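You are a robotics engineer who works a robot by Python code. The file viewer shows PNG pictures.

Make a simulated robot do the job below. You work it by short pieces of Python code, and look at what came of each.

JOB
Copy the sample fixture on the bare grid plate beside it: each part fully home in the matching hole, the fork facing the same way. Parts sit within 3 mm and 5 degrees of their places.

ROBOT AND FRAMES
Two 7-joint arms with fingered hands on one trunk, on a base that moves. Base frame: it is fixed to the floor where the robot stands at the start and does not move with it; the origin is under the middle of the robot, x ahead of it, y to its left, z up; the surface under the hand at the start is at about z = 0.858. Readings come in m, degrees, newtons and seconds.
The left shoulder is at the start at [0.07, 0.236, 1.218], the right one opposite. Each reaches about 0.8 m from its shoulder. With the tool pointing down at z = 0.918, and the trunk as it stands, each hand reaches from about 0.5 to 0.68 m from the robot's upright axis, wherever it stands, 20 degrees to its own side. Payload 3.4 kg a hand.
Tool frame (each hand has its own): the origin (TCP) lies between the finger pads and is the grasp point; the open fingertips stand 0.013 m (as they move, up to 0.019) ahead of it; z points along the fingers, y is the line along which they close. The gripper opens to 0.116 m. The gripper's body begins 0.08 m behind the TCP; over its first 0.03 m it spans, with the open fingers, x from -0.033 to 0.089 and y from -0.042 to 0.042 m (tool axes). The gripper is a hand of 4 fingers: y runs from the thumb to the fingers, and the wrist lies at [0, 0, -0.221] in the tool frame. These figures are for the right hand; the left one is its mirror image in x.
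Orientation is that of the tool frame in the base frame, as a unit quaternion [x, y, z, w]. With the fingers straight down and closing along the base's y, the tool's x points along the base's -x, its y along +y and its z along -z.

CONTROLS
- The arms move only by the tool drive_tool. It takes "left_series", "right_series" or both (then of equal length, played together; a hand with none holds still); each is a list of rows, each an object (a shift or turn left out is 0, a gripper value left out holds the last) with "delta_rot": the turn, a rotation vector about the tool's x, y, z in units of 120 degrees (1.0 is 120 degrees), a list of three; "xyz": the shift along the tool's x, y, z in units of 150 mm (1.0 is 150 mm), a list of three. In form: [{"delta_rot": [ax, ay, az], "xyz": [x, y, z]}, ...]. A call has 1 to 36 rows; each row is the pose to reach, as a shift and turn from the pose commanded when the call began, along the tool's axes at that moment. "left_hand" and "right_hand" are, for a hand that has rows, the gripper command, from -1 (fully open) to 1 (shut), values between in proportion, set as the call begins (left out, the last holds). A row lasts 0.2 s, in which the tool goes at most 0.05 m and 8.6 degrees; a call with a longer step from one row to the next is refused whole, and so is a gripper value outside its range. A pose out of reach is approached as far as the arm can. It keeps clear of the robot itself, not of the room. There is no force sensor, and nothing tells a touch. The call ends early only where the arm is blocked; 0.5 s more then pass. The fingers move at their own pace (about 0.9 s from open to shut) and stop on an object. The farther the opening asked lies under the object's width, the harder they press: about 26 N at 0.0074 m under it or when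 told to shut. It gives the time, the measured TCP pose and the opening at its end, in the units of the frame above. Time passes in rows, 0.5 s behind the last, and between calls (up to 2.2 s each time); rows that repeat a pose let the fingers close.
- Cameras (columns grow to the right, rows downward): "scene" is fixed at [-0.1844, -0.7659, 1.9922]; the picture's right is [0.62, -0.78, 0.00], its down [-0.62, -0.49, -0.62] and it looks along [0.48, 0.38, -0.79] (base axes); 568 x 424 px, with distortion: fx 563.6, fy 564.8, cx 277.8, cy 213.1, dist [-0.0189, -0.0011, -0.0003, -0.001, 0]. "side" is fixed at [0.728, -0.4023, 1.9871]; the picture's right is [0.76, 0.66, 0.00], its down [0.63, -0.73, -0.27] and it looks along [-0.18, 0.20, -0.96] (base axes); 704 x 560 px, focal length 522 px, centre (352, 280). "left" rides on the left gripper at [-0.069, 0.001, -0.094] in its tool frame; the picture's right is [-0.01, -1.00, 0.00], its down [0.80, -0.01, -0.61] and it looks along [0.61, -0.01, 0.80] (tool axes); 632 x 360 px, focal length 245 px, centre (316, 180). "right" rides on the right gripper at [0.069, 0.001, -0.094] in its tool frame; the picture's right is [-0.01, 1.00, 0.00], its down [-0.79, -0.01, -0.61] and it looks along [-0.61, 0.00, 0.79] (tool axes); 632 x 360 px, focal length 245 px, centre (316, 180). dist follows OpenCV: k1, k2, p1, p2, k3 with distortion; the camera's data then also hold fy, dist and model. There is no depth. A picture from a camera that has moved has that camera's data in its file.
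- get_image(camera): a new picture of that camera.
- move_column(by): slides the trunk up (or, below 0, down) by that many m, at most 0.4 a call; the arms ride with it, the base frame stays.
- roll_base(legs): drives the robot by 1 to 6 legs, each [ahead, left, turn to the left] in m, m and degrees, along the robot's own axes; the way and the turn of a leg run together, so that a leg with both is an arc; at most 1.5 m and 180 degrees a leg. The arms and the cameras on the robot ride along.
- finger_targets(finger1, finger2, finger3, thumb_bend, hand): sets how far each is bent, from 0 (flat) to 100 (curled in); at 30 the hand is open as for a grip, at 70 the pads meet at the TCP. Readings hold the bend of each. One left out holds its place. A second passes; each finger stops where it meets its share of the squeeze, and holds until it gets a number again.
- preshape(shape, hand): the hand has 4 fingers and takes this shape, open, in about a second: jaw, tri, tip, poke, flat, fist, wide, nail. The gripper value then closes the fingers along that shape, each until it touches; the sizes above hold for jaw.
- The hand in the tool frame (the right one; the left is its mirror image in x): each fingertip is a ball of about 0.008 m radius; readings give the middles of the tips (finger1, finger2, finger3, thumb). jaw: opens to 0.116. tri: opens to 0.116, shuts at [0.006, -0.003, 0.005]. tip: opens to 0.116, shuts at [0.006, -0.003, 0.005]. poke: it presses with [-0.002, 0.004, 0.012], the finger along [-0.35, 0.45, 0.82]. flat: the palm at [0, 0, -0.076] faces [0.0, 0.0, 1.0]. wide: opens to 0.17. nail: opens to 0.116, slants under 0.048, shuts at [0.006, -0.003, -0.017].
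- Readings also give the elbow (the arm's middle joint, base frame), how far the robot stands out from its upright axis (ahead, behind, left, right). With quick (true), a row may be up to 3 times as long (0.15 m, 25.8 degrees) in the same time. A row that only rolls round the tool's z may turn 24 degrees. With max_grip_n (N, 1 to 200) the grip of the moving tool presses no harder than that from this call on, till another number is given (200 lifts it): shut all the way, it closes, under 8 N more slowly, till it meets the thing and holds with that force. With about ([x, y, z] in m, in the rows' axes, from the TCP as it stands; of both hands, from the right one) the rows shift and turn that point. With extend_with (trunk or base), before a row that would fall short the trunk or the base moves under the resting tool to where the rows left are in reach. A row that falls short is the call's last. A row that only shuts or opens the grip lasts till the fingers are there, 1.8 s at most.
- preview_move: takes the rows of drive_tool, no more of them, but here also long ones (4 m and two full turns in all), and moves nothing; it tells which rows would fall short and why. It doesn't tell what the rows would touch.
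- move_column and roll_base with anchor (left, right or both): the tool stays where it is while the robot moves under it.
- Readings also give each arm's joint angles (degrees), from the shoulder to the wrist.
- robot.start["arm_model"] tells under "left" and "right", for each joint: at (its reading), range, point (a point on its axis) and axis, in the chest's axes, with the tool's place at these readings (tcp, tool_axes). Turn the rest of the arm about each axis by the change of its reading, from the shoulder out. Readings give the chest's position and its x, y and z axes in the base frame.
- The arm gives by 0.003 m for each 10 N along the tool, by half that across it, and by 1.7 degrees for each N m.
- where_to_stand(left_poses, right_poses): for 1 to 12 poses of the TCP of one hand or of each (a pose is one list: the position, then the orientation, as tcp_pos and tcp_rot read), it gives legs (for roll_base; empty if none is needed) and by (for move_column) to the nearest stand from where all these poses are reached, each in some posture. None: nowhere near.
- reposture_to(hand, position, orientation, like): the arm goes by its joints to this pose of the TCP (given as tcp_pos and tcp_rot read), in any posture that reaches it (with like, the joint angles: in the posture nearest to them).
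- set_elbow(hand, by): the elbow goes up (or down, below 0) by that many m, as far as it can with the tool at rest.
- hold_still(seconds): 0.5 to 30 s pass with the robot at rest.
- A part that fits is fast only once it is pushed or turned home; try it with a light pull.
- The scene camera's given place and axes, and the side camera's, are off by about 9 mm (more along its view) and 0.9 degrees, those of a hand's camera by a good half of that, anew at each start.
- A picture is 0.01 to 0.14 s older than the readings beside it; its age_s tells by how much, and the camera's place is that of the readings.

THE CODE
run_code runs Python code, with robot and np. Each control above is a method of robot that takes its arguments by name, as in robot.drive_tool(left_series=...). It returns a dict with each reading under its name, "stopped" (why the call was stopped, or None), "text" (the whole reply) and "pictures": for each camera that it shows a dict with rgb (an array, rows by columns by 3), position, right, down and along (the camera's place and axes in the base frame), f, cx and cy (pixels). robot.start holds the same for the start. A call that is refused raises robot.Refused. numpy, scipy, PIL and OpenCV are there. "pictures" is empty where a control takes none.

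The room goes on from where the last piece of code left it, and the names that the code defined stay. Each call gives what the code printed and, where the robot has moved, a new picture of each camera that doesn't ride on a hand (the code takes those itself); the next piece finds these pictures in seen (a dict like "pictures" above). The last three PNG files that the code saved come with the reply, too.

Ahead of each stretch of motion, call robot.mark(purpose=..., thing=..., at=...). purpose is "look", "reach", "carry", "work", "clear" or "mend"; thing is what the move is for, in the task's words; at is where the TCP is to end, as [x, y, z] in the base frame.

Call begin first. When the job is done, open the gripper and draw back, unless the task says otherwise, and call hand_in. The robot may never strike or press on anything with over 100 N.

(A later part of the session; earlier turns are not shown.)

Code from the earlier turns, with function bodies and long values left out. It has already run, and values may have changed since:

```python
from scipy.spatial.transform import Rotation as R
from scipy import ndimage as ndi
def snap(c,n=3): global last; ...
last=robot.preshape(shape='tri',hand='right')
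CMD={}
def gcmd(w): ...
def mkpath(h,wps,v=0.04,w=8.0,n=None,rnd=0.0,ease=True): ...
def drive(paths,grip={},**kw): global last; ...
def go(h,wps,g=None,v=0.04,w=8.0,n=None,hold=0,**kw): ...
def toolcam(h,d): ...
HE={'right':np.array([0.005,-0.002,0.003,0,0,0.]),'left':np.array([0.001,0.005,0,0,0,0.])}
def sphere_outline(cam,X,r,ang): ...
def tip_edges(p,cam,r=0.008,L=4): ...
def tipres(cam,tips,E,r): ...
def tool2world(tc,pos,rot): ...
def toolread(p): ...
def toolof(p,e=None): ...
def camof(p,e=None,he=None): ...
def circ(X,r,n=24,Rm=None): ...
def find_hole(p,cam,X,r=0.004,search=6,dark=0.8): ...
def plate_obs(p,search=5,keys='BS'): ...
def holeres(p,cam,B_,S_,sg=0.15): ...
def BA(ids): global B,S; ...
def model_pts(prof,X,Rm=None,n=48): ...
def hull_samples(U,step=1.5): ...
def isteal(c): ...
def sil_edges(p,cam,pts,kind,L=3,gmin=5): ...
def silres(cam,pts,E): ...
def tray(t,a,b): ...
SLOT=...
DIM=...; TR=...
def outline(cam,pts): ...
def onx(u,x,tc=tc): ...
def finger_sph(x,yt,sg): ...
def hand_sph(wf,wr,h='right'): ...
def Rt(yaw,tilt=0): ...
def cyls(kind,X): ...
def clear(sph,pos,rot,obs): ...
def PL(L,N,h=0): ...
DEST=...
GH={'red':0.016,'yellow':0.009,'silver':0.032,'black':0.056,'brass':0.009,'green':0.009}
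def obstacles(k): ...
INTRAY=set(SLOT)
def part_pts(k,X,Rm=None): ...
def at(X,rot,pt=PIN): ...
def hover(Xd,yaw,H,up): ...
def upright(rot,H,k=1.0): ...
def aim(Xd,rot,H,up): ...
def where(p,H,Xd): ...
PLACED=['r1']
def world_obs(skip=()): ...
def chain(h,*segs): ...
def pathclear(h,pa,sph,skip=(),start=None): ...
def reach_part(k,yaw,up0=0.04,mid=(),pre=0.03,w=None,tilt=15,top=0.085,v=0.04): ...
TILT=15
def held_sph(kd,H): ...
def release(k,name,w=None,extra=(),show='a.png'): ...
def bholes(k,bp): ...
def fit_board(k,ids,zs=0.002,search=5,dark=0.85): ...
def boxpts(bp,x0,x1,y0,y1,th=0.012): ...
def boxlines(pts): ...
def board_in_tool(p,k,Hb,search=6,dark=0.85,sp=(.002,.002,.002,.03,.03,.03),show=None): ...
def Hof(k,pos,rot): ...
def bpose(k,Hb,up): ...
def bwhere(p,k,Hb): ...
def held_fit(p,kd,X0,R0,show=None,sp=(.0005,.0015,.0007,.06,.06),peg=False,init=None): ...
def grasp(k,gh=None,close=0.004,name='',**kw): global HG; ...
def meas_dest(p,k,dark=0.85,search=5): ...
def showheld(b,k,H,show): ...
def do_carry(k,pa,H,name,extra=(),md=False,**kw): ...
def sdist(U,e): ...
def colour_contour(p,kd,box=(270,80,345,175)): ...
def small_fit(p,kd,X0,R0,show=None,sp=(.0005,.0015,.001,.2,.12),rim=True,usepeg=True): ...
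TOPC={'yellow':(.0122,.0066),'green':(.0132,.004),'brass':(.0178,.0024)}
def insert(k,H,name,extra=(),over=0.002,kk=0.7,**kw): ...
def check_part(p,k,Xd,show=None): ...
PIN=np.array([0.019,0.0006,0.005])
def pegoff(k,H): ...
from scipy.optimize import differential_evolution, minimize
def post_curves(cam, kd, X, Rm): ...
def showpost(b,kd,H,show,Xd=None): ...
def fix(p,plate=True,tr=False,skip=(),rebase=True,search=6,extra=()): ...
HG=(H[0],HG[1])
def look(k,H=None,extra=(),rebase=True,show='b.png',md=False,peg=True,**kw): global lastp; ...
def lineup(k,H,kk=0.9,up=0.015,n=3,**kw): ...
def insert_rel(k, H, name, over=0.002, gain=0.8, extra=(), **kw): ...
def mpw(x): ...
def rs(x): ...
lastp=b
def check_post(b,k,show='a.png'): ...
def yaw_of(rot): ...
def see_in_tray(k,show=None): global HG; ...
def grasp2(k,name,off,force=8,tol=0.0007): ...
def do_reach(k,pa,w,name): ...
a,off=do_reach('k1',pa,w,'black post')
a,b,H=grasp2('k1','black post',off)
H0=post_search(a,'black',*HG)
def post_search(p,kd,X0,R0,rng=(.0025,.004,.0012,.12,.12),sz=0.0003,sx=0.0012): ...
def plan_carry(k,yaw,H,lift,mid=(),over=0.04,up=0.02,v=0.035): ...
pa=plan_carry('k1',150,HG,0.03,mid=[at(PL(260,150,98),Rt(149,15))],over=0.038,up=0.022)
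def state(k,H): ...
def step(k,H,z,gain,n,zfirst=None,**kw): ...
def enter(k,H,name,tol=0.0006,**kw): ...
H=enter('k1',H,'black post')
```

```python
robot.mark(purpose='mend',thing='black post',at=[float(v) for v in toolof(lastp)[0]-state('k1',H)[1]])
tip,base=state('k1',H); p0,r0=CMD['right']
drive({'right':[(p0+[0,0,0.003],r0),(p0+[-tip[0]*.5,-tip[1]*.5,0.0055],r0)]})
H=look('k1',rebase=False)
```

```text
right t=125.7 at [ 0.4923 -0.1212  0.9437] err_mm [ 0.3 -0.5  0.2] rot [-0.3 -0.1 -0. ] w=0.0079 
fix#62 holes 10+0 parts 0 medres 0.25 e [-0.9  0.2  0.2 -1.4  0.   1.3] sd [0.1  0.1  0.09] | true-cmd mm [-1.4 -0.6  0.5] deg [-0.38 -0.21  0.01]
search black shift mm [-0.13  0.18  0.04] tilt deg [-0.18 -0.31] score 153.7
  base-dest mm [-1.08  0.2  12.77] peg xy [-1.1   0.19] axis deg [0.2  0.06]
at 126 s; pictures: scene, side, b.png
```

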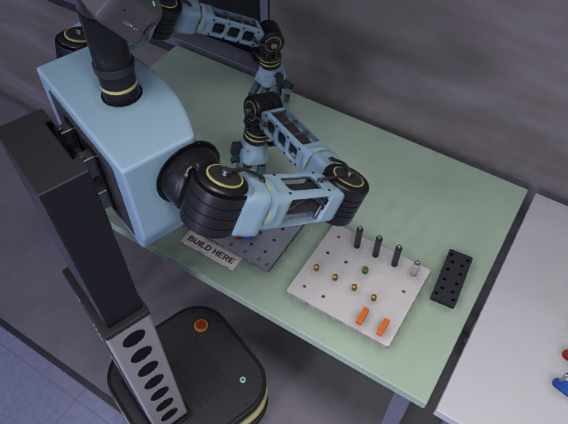

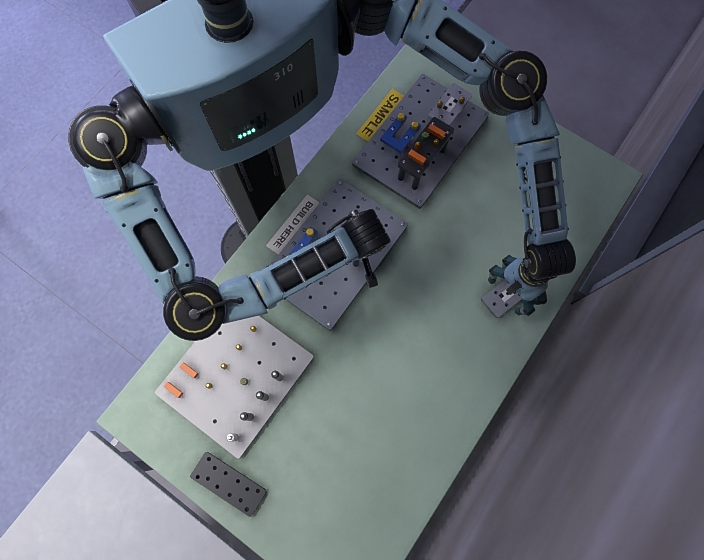

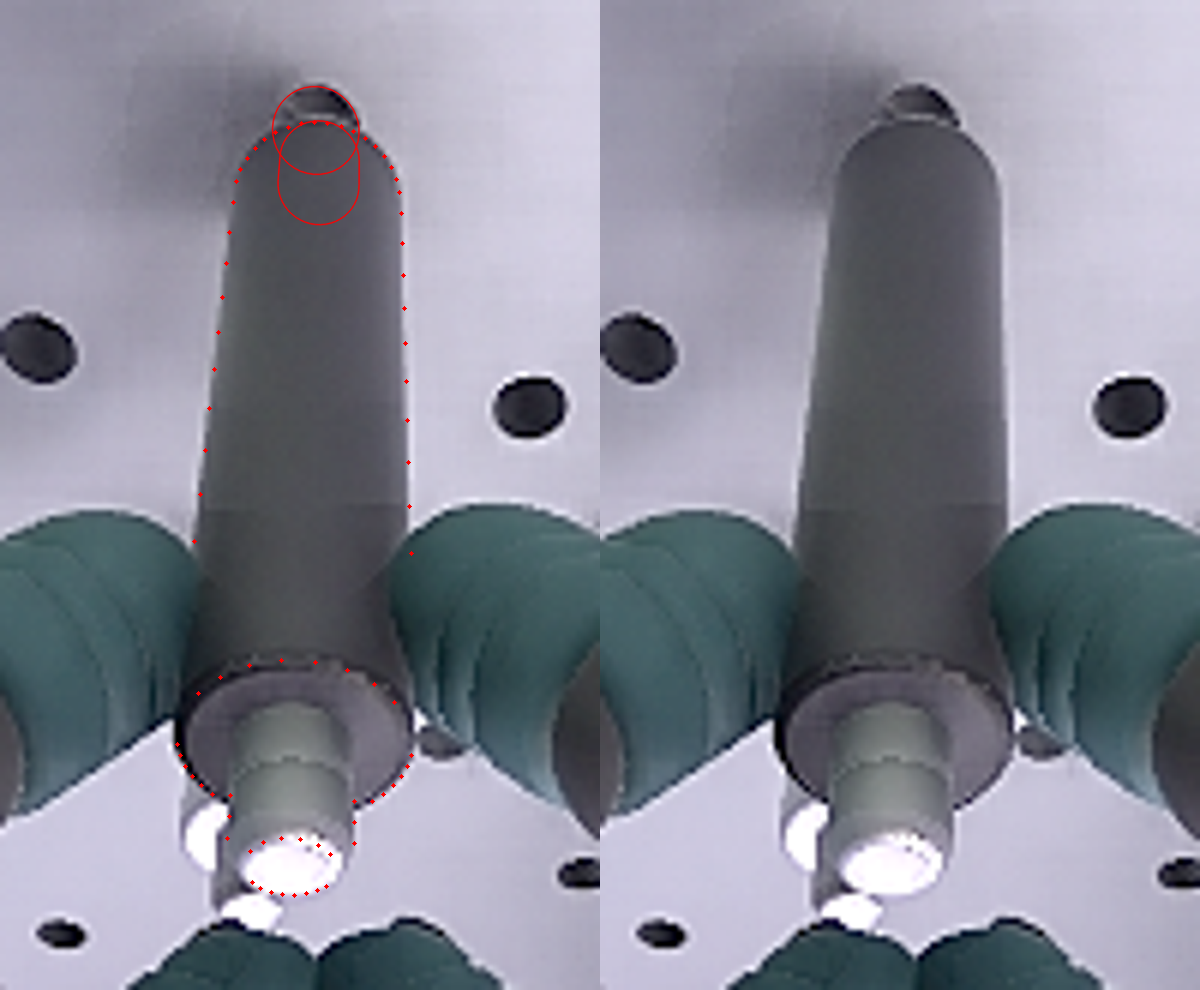

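```python
H=step('k1',H,0.0115,0.8,2)
```

```text
right t=126.2 at [ 0.4916 -0.1221  0.944 ] err_mm [-1.3 -1.3  1.8] rot [-0.4 -0.  -0. ] w=0.0079 
fix#63 holes 10+0 parts 0 medres 0.30 e [-0.4  0.8 -0.7 -0.5 -1.1  0.5] sd [0.1  0.1  0.09] | true-cmd mm [-1.6 -0.4  1.4] deg [-0.4  -0.19  0.01]
search black shift mm [-0.1   0.17  0.  ] tilt deg [-0.06 -0.06] score 159.6
  base-dest mm [-0.28 -0.04 12.4 ] peg xy [-0.28 -0.08] axis deg [0.06 0.3 ]
at 126 s; pictures: scene, side, b.png
```

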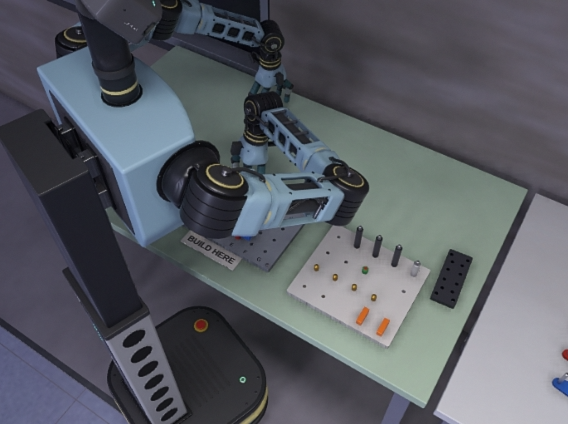

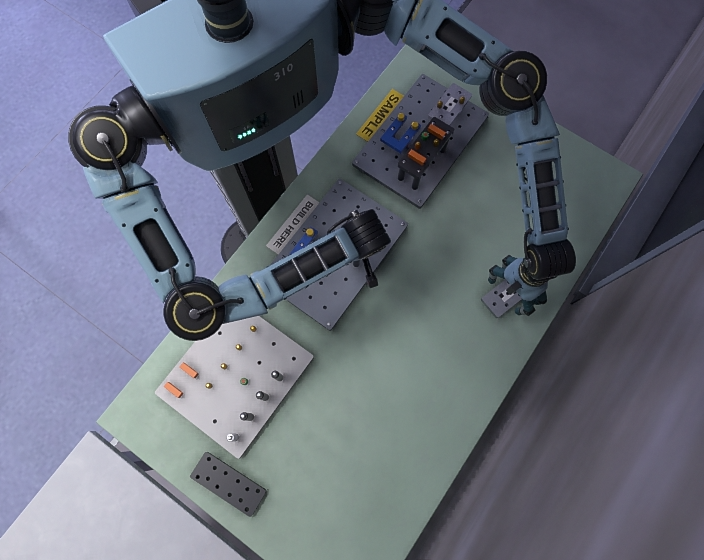

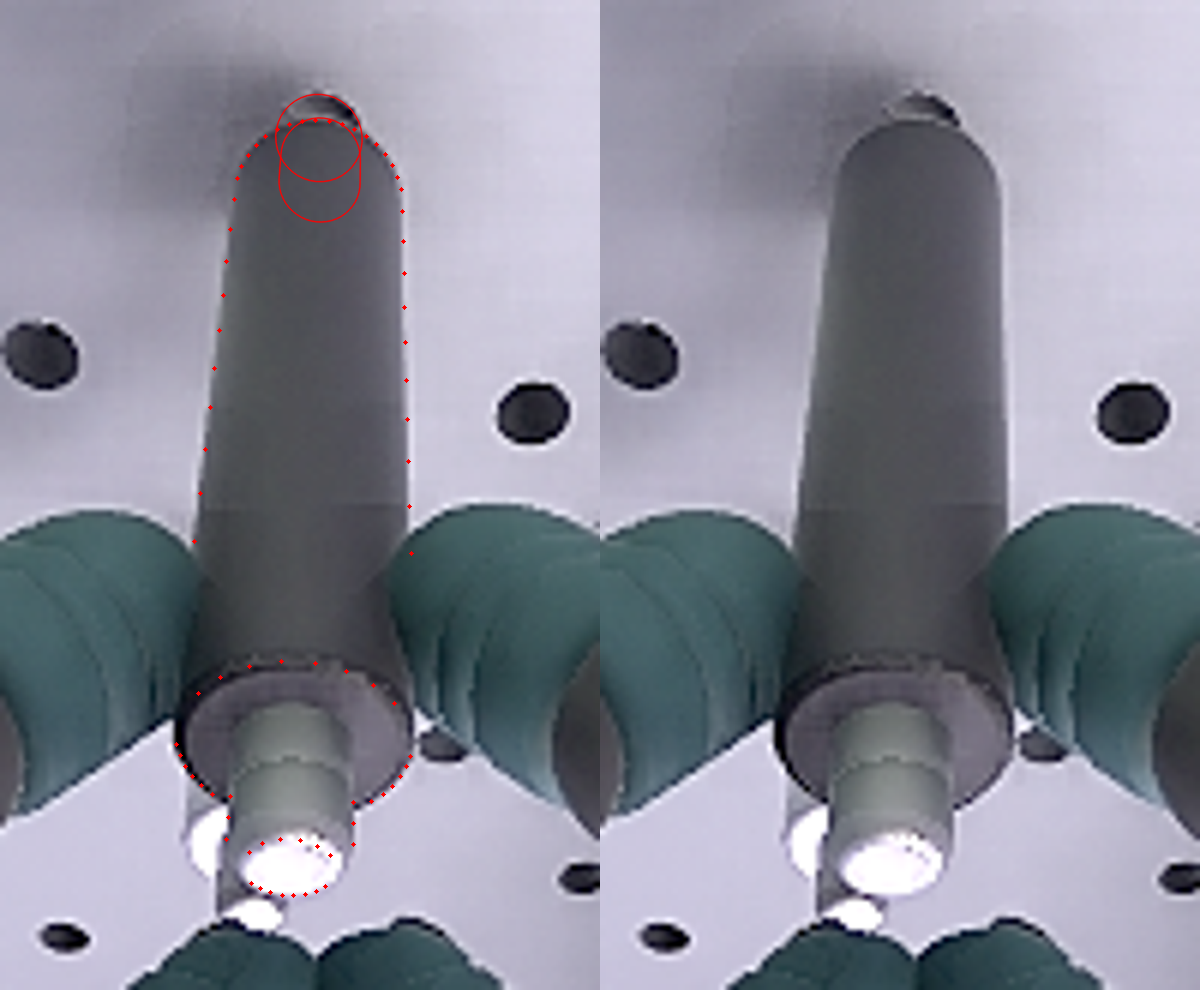

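```python
H=step('k1',H,0.0078,0.7,4,show='c.png')
```

```text
right t=127.2 at [ 0.4919 -0.1229  0.9408] err_mm [-1.2 -2.2  3.2] rot [-0.4 -0.  -0. ] w=0.0079 
fix#64 holes 11+0 parts 0 medres 0.27 e [ 0.7  0.7 -1.  -0.5 -0.5  0.7] sd [0.08 0.08 0.09] | true-cmd mm [-1.8 -1.   2.3] deg [-0.41 -0.15  0.04]
search black shift mm [ 0.41  0.05 -0.19] tilt deg [-0.2   0.21] score 157.2
  base-dest mm [-0.35 -0.22  8.46] peg xy [-0.32 -0.27] axis deg [-0.2   0.33]
at 127 s; pictures: scene, side, c.png
```

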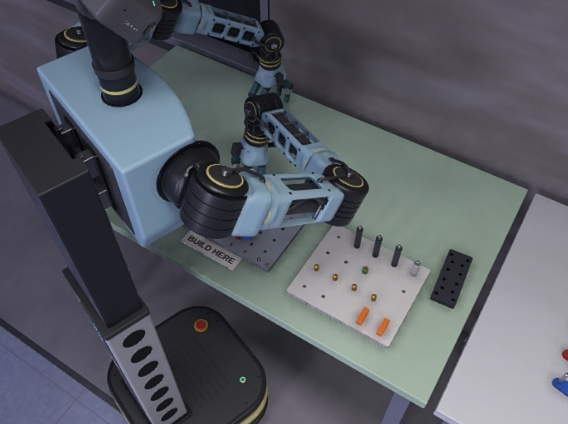

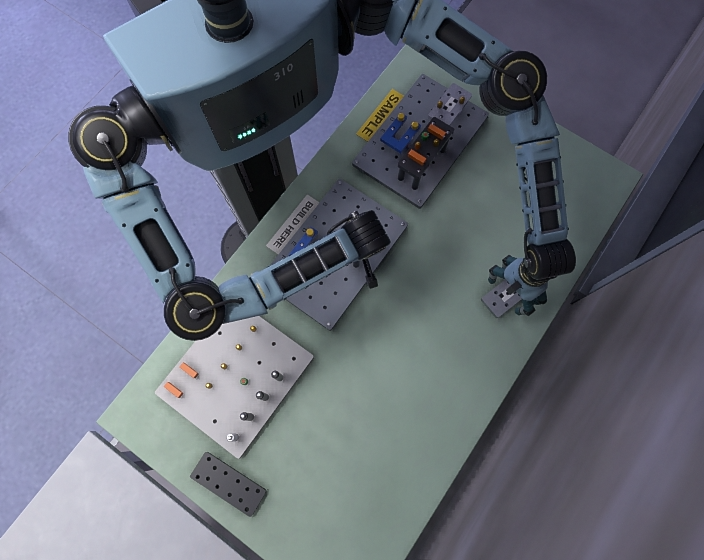

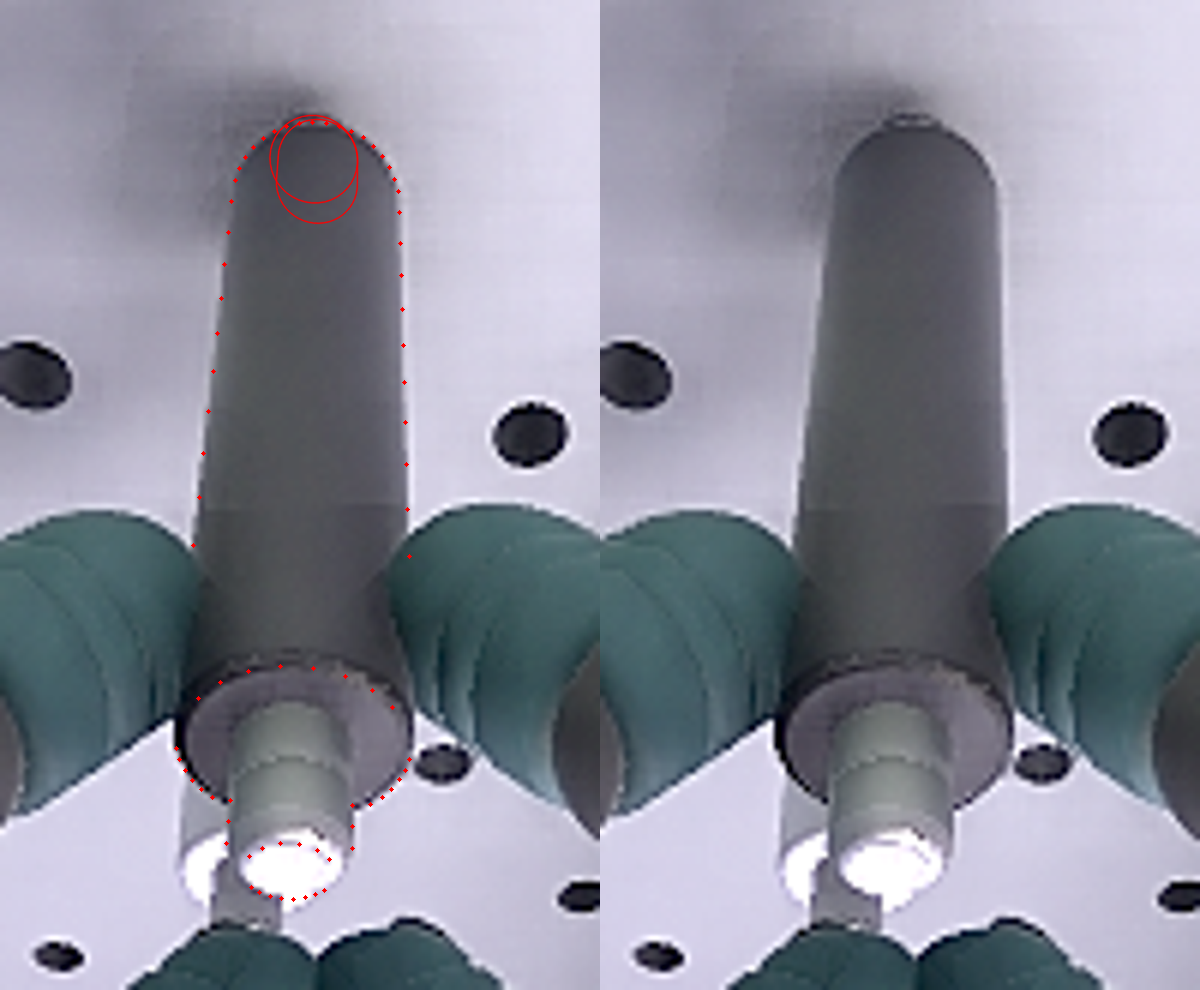

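```python
H=step('k1',H,-0.0015,0.5,4,show='c.png')
```

```text
right t=128.2 at [ 0.4935 -0.1214  0.9311] err_mm [ 0.3 -0.8  3.4] rot [-0.4 -0.2  0. ] w=0.0079 
fix#65 holes 10+0 parts 0 medres 0.28 e [-0.9  0.6 -0.2 -1.1  0.9  0.4] sd [0.08 0.07 0.1 ] | true-cmd mm [-0.9 -0.2  3.1] deg [-0.39 -0.26  0.02]
search black shift mm [0.5  0.19 0.26] tilt deg [ 0.39 -0.28] score 165.5
  base-dest mm [-0.02  0.41 -0.23] peg xy [-0.07  0.33] axis deg [0.4  0.57]
at 128 s; pictures: scene, side, c.png
```

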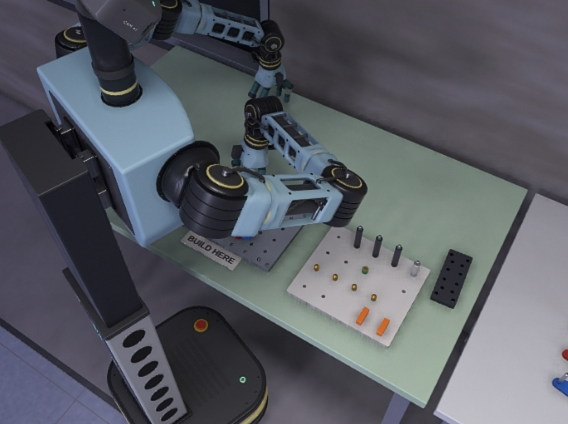

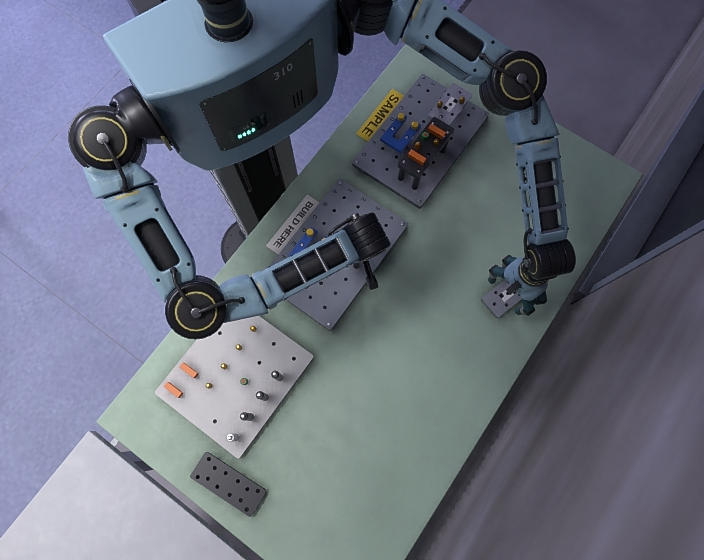

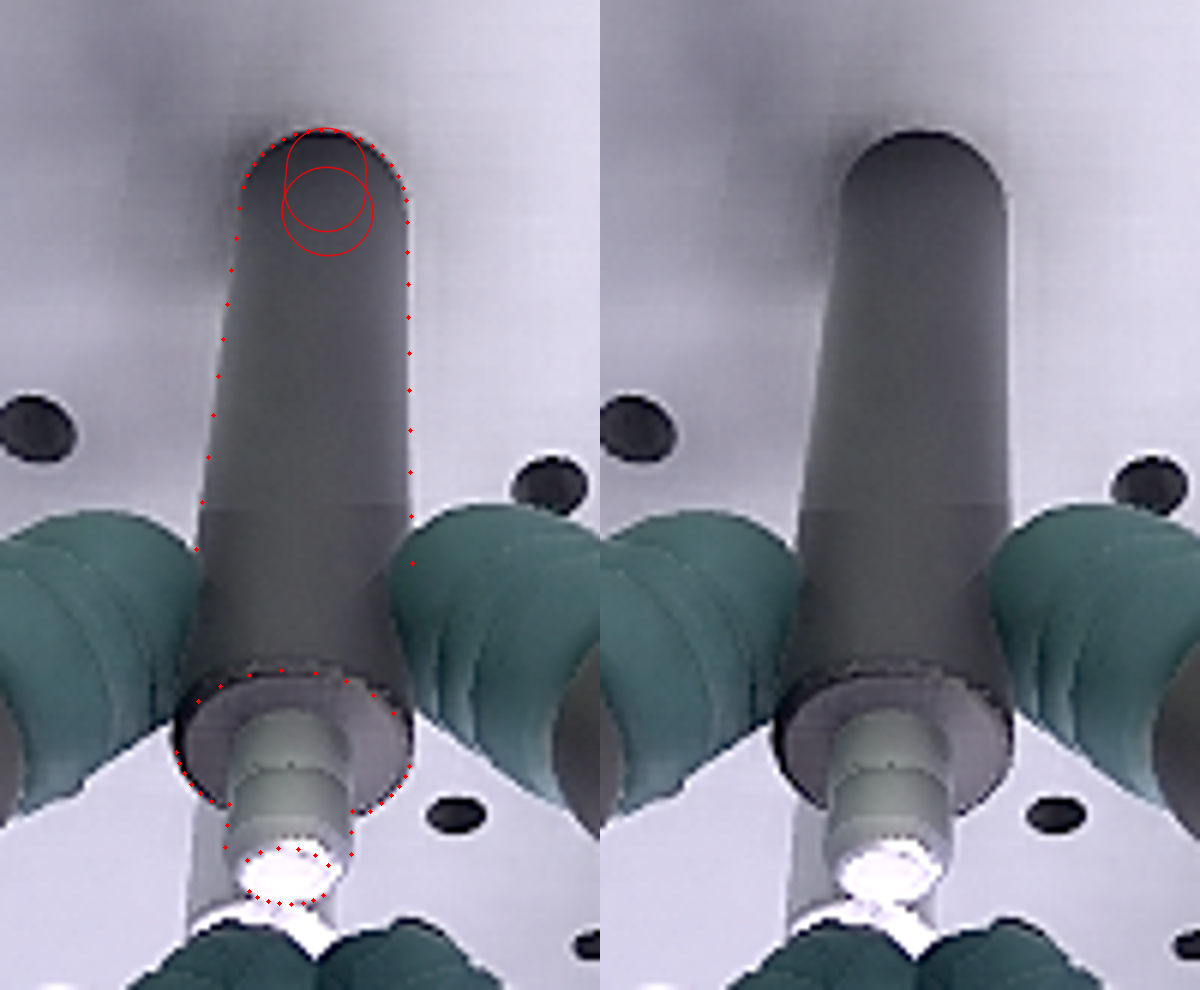

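```python
def release(k,name,w=None,extra=(),show='c.png'):
    global lastp
    kd=SLOT[k][0]
    robot.mark(purpose='clear',thing=name,at=[float(v) for v in CMD['right'][0]+[0,0,0.04]])
    go('right',[CMD['right']],g=gcmd(w or 2*DIM[kd][0]+0.011),n=1)
    b=snap('right'); fix(b,extra=extra); lastp=b; PLACED.append(k)
    return check_part(b,k,DEST[k],show) if kd in TOPC else check_post(b,k,show)
def reach_part(k,yaw,up0=0.04,mid=(),pre=0.03,w=None,tilt=15,top=0.085,v=0.04):
    kd=SLOT[k][0]; X=tray(TR,*SLOT[k][1:]); rot=Rt(yaw,tilt); w=w or 2*DIM[kd][0]+0.011
    p0,r0=CMD['right']; tg=lambda u:at(X+[0,0,GH[kd]+u],rot); hi=at(X+[0,0,max(top,GH[kd]+pre+0.016)],rot)
    pa=chain('right',([(p0+[0,0,up0],None)],dict(v=0.015,ease=False)),(list(mid)+[hi],dict(v=v,ease=False)),([tg(pre+0.008)],dict(v=0.016,ease=False)),([tg(pre)],dict(n=2)))
    pathclear('right',pa+[tg(0)],hand_sph(w,w),skip=[k])
    return pa,w
def grasp2(k,name,off,force=8,tol=0.0009,gain=0.7):
    kd=SLOT[k][0]; p0,r0=CMD['right']; off=off*[gain,gain,1]
    robot.mark(purpose='reach',thing=name,at=[float(v) for v in p0+off])
    go('right',[(p0+off*[1,1,.4],None),(p0+off,None)],v=0.006)
    a,off=see_in_tray(k); t=CMD['right'][1].inv().apply(off*[1,1,0])
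    if abs(t[0])>tol or abs(t[1])>0.0013 or (kd in TOPC and off[2]<-0.0008):
        go('right',[(CMD['right'][0]+off*[1,1,kd in TOPC],None)],n=1); a,off=see_in_tray(k)
    go('right',[CMD['right']],g=1.0,n=1,hold=2,max_grip_n=force)
    b=snap('right'); INTRAY.discard(k); print('  tips',last['right_fingertips'][0],last['right_fingertips'][3])
    if kd in TOPC: H=small_fit(b,kd,*HG,show='a.png',usepeg=False,sp=(.0005,.001,.0004,.05,.05))
    else: H=post_search(b,kd,*HG); showpost(b,kd,H,'a.png')
    return a,b,H
release('k1','black post')
pa,w=reach_part('k2',148,up0=0.035,top=0.105,pre=0.014)
a,off=do_reach('k2',pa,w,'black post')
a,b,H=grasp2('k2','black post',off)
pa=plan_carry('k2',154,HG,0.035,mid=[at(PL(290,80,105),Rt(150,15)),at(PL(190,80,112),Rt(153,15))],over=0.05,up=0.02)
```

```text
right t=129.4 at [ 0.4928 -0.1207  0.9296] err_mm [-0.4 -0.1  1.9] rot [-0.3 -0.1 -0. ] w=0.0273 
fix#66 holes 12+0 parts 0 medres 0.41 e [-0.4 -0.1 -1.1 -0.5 -0.8  1.2] sd [0.07 0.07 0.08] | true-cmd mm [-1.   0.1  0.7] deg [-0.39 -0.21  0.03]
search black shift mm [ 0.45 -0.36 -0.05] tilt deg [0.05 0.31] score 162.1
  base-dest mm [ 0.03  0.35 -0.05] peg xy [0.06 0.33] axis deg [-0.24  0.2 ]
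  clearance mm [ 4  4  8  8 17 41 75 94 91 62 33 26 20 18 16 10]
right t=133.6 at [ 0.5341 -0.4217  0.9457] err_mm [ 0.5 -3.1 -0.5] rot [ 0.  -0.1  0.2] w=0.0276 
fix#67 holes 1+1 parts 6 medres 0.08 e [-1.2  0.9 -0.5  0.5 -1.3  0.4] sd [0.12 0.06 0.16] | true-cmd mm [-1.4 -1.7 -0.4] deg [ 0.1  -0.14  0.17]
  part-pinch mm [  1.65   2.15 -13.58] tool frame [ 3.76 -2.66 13.06]
right t=134.8 at [ 0.5358 -0.4194  0.934 ] err_mm [ 1.  -2.3  1.4] rot [ 0.  -0.1  0.2] w=0.0276 
fix#68 holes 4+1 parts 5 medres 0.07 e [-1.3  0.8 -0.6 -0.4 -0.7  1. ] sd [0.1  0.06 0.13] | true-cmd mm [-0.8 -1.4 -0.1] deg [ 0.08 -0.13  0.19]
  part-pinch mm [-0.1   0.32 -0.36] tool frame [-0.16 -0.22  0.41]
right t=136.5 at [ 0.536  -0.4194  0.9338] err_mm [ 1.2 -2.3  1.2] rot [ 0.  -0.1  0.2] w=0.0093 
  tips [0.0185, 0.0129, 0.0042] [0.0184, -0.0139, 0.0038]
search black shift mm [ 0.37 -0.56  0.22] tilt deg [0.3  0.01] score 178.7
  clearance mm [11 16 21 35 63 91 98 81 74 69 46 32 32 27 22 21 20 14]
  clearance mm [35 35 35 42 72 75 77 69 43 27 27 26 24 24 22 22 22]
at 137 s; pictures: scene, side, c.png, b.png, a.png
```

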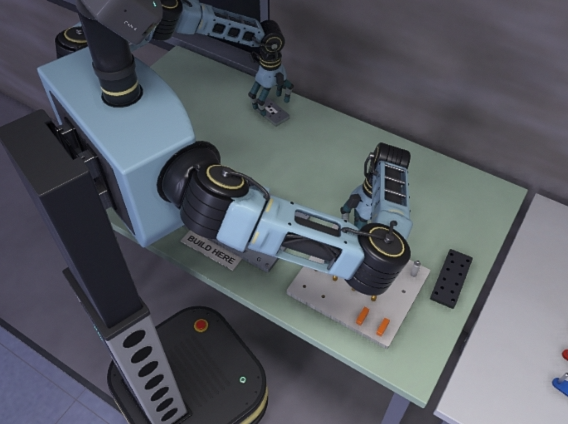

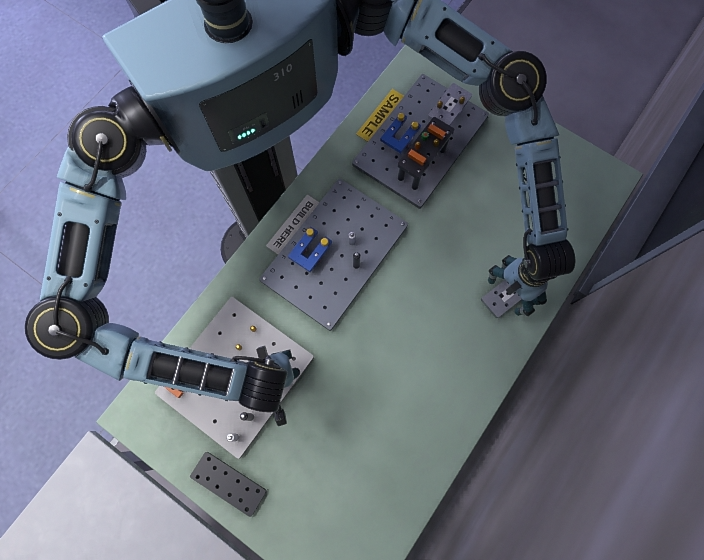

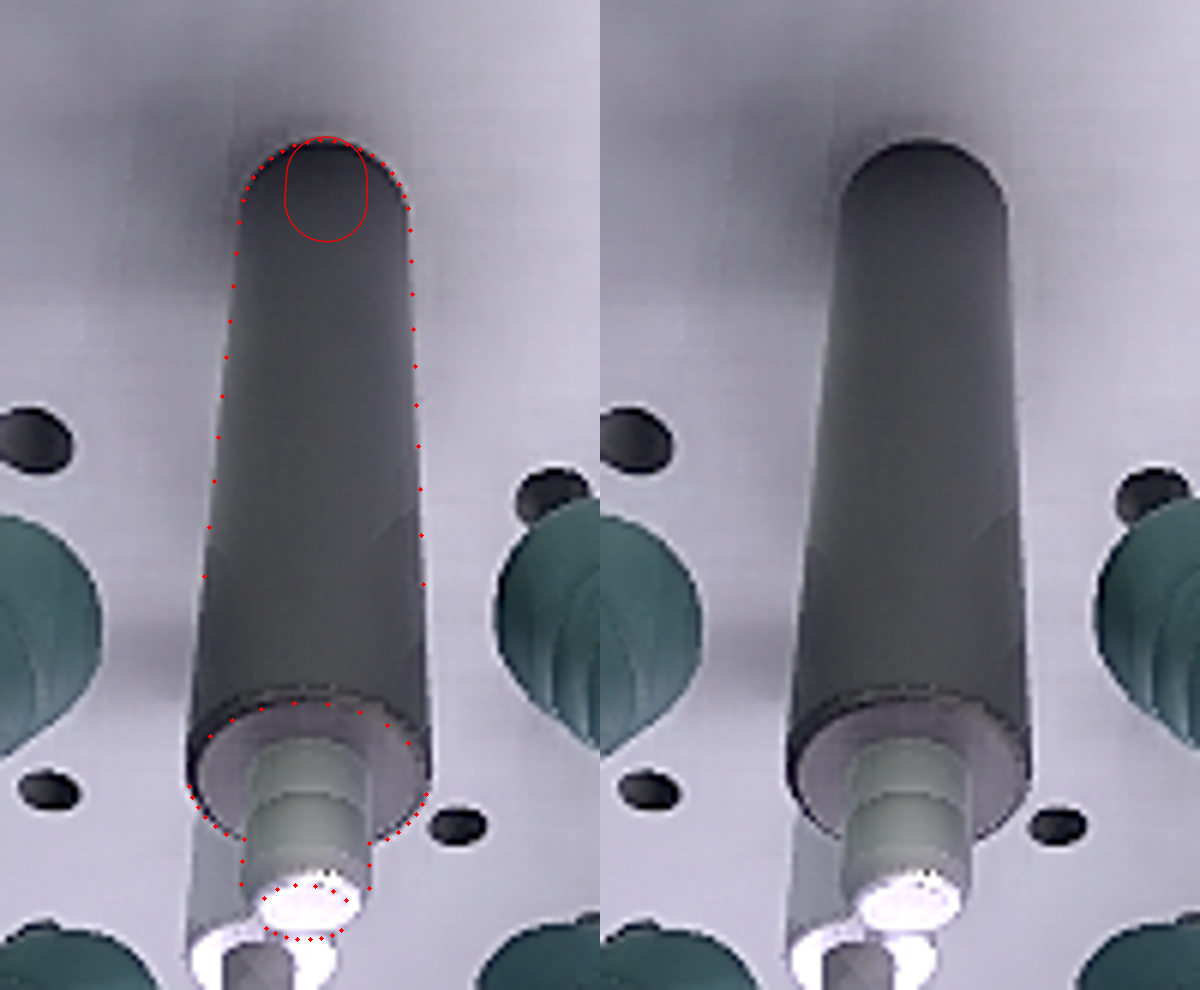

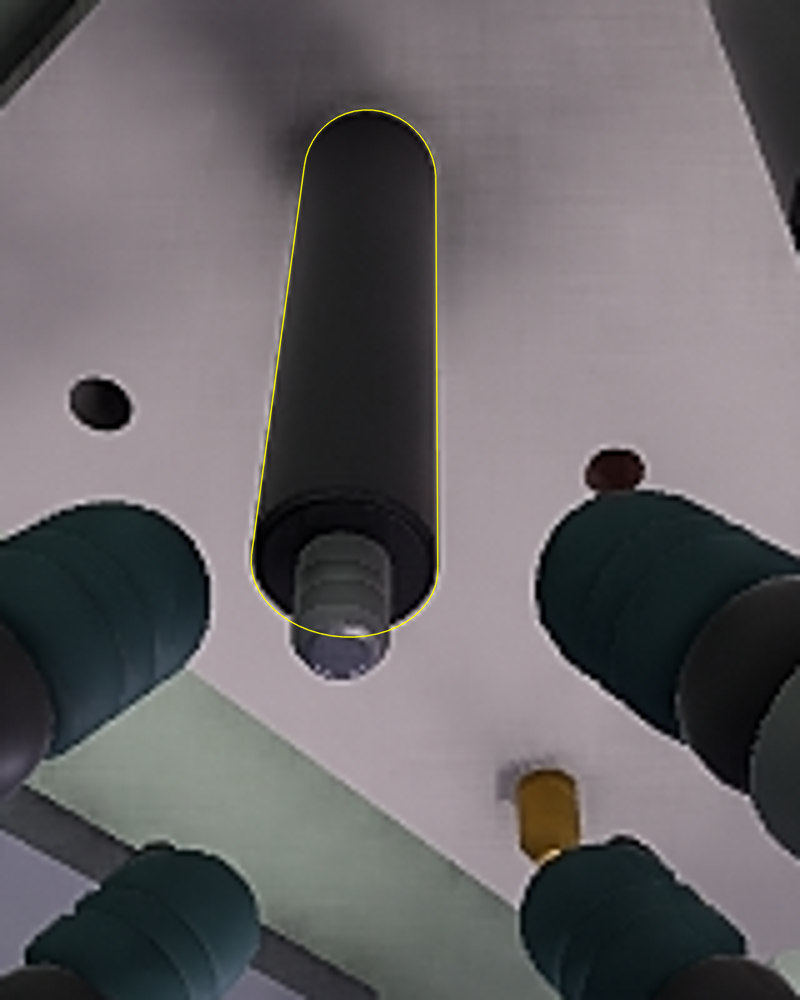

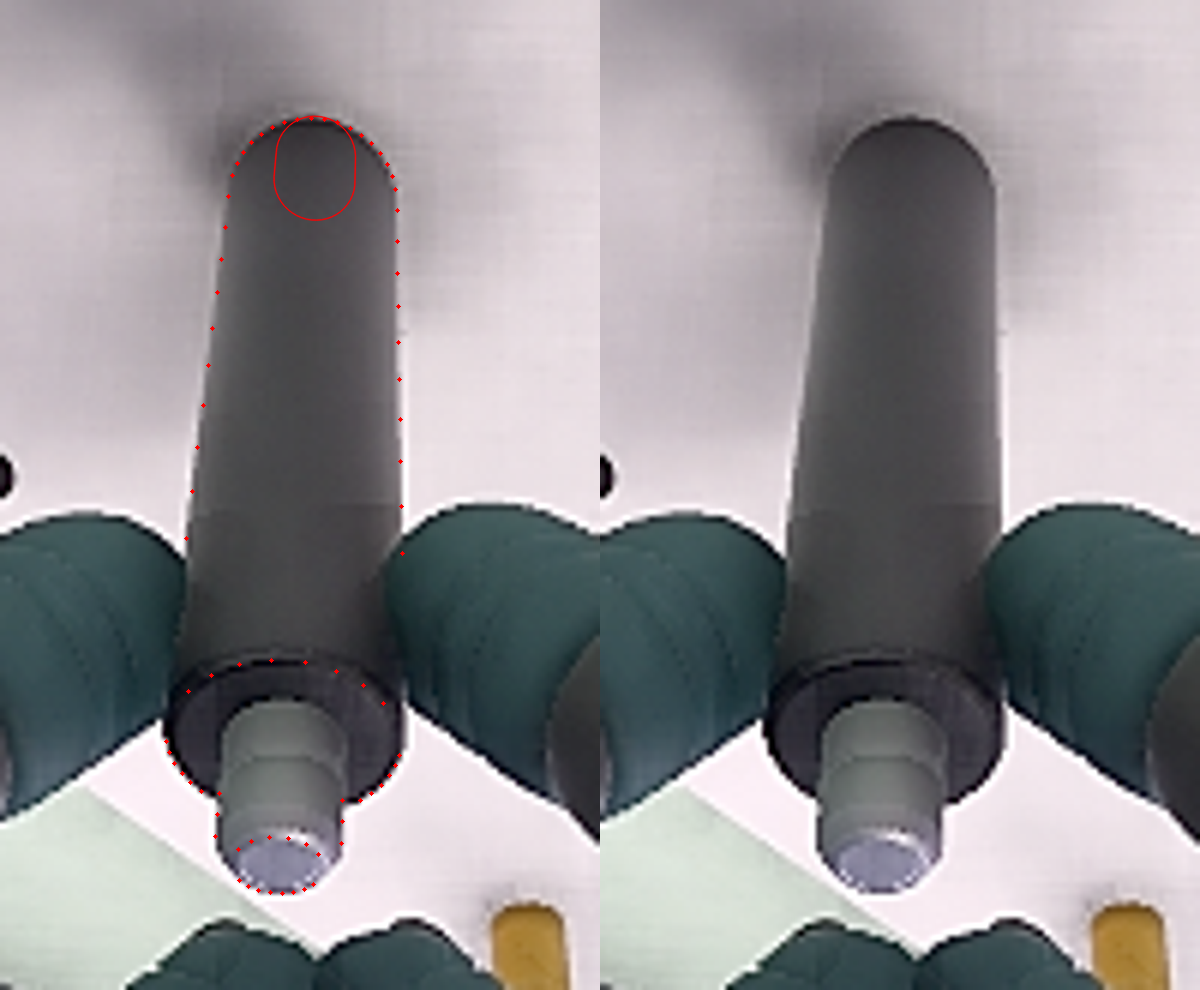

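```python
def enter(k,H,name,tol=0.00045,**kw):
    tip,base=state(k,H)
    robot.mark(purpose='work',thing=name,at=[float(v) for v in toolof(lastp)[0]-base])
    if base[2]>0.0155: H=step(k,H,0.0128,0.85,2,zfirst=base[2]-0.002,**kw)
    for z in(0.0118,0.0112):
        tip,base=state(k,H)
        if np.linalg.norm(tip[:2])>tol: H=step(k,H,min(z,base[2]-0.0006),0.85,2,**kw)
    tip,base=state(k,H)
    if np.linalg.norm(tip[:2])>0.0007: print('NOT LINED UP'); return H,False
    kw['peg']=False
    H=step(k,H,0.0072,0.6,4,show='c.png',**kw); tip,base=state(k,H)
    return H,(base[2]<0.0088 and np.linalg.norm(tip[:2])<0.0009)
H=do_carry('k2',pa,HG,'black post')
H,ok=enter('k2',H,'black post'); print(ok)
if ok: H=step('k2',H,-0.0012,0.5,3,show='a.png')
```

```text
right t=141.0 at [ 0.451  -0.1284  0.9524] err_mm [-0.  -1.9  0.4] rot [ 0.2  0.2 -0. ] w=0.0085 
fix#70 holes 7+0 parts 0 medres 0.26 e [ 0.3  0.9 -1.1  0.4 -1.6  0.4] sd [0.13 0.15 0.07] | true-cmd mm [ 0.2 -0.9 -0.1] deg [ 0.32  0.   -0.04]
search black shift mm [ 0.48 -0.47 -0.15] tilt deg [-0.23  0.69] score 153.4
  base-dest mm [ 0.66  0.03 19.67] peg xy [0.74 0.04] axis deg [-0.59 -0.13]
right t=142.2 at [ 0.4518 -0.1276  0.9474] err_mm [ 1.3 -0.2  2.5] rot [-0.1  0.2  0. ] w=0.0085 
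fix#71 holes 9+0 parts 0 medres 0.24 e [-1.   0.3 -1.  -0.4 -0.6  0.8] sd [0.1  0.1  0.06] | true-cmd mm [ 0.  -0.1  0.5] deg [-0.04  0.07  0.03]
search black shift mm [ 0.63 -0.45 -0.18] tilt deg [-0.29  0.43] score 149.9
  base-dest mm [-0.38  0.06 13.21] peg xy [-0.34  0.09] axis deg [-0.32 -0.26]
right t=143.4 at [ 0.4527 -0.1288  0.9407] err_mm [ 2.  -1.3  1.8] rot [-0.1  0.2  0.1] w=0.0084 
fix#72 holes 10+0 parts 0 medres 0.29 e [-1.4  0.8 -1.2 -0.1 -0.5 -0.8] sd [0.09 0.09 0.06] | true-cmd mm [-0.6 -0.9  0.6] deg [-0.09  0.05  0.06]
search black shift mm [ 0.54 -0.42 -0.18] tilt deg [-0.83  0.33] score 154.5
  base-dest mm [-0.53 -0.31  7.31] peg xy [-0.46 -0.21] axis deg [-0.49 -0.75]
True
right t=144.3 at [ 0.4529 -0.1286  0.9315] err_mm [ 1.9 -1.2  1.1] rot [-0.1  0.2  0. ] w=0.0085 
fix#73 holes 10+0 parts 0 medres 0.42 e [-0.9  0.9 -0.3 -0.4 -1.3  0.1] sd [0.08 0.08 0.06] | true-cmd mm [ 0.2 -0.4  1.3] deg [-0.04  0.03  0.03]
search black shift mm [ 0.76 -0.51 -0.05] tilt deg [-0.16  0.26] score 163.2
  base-dest mm [-0.05 -0.09 -0.37] peg xy [-0.03 -0.06] axis deg [-0.15 -0.22]
at 144 s; pictures: scene, side, b.png, c.png, a.png
```

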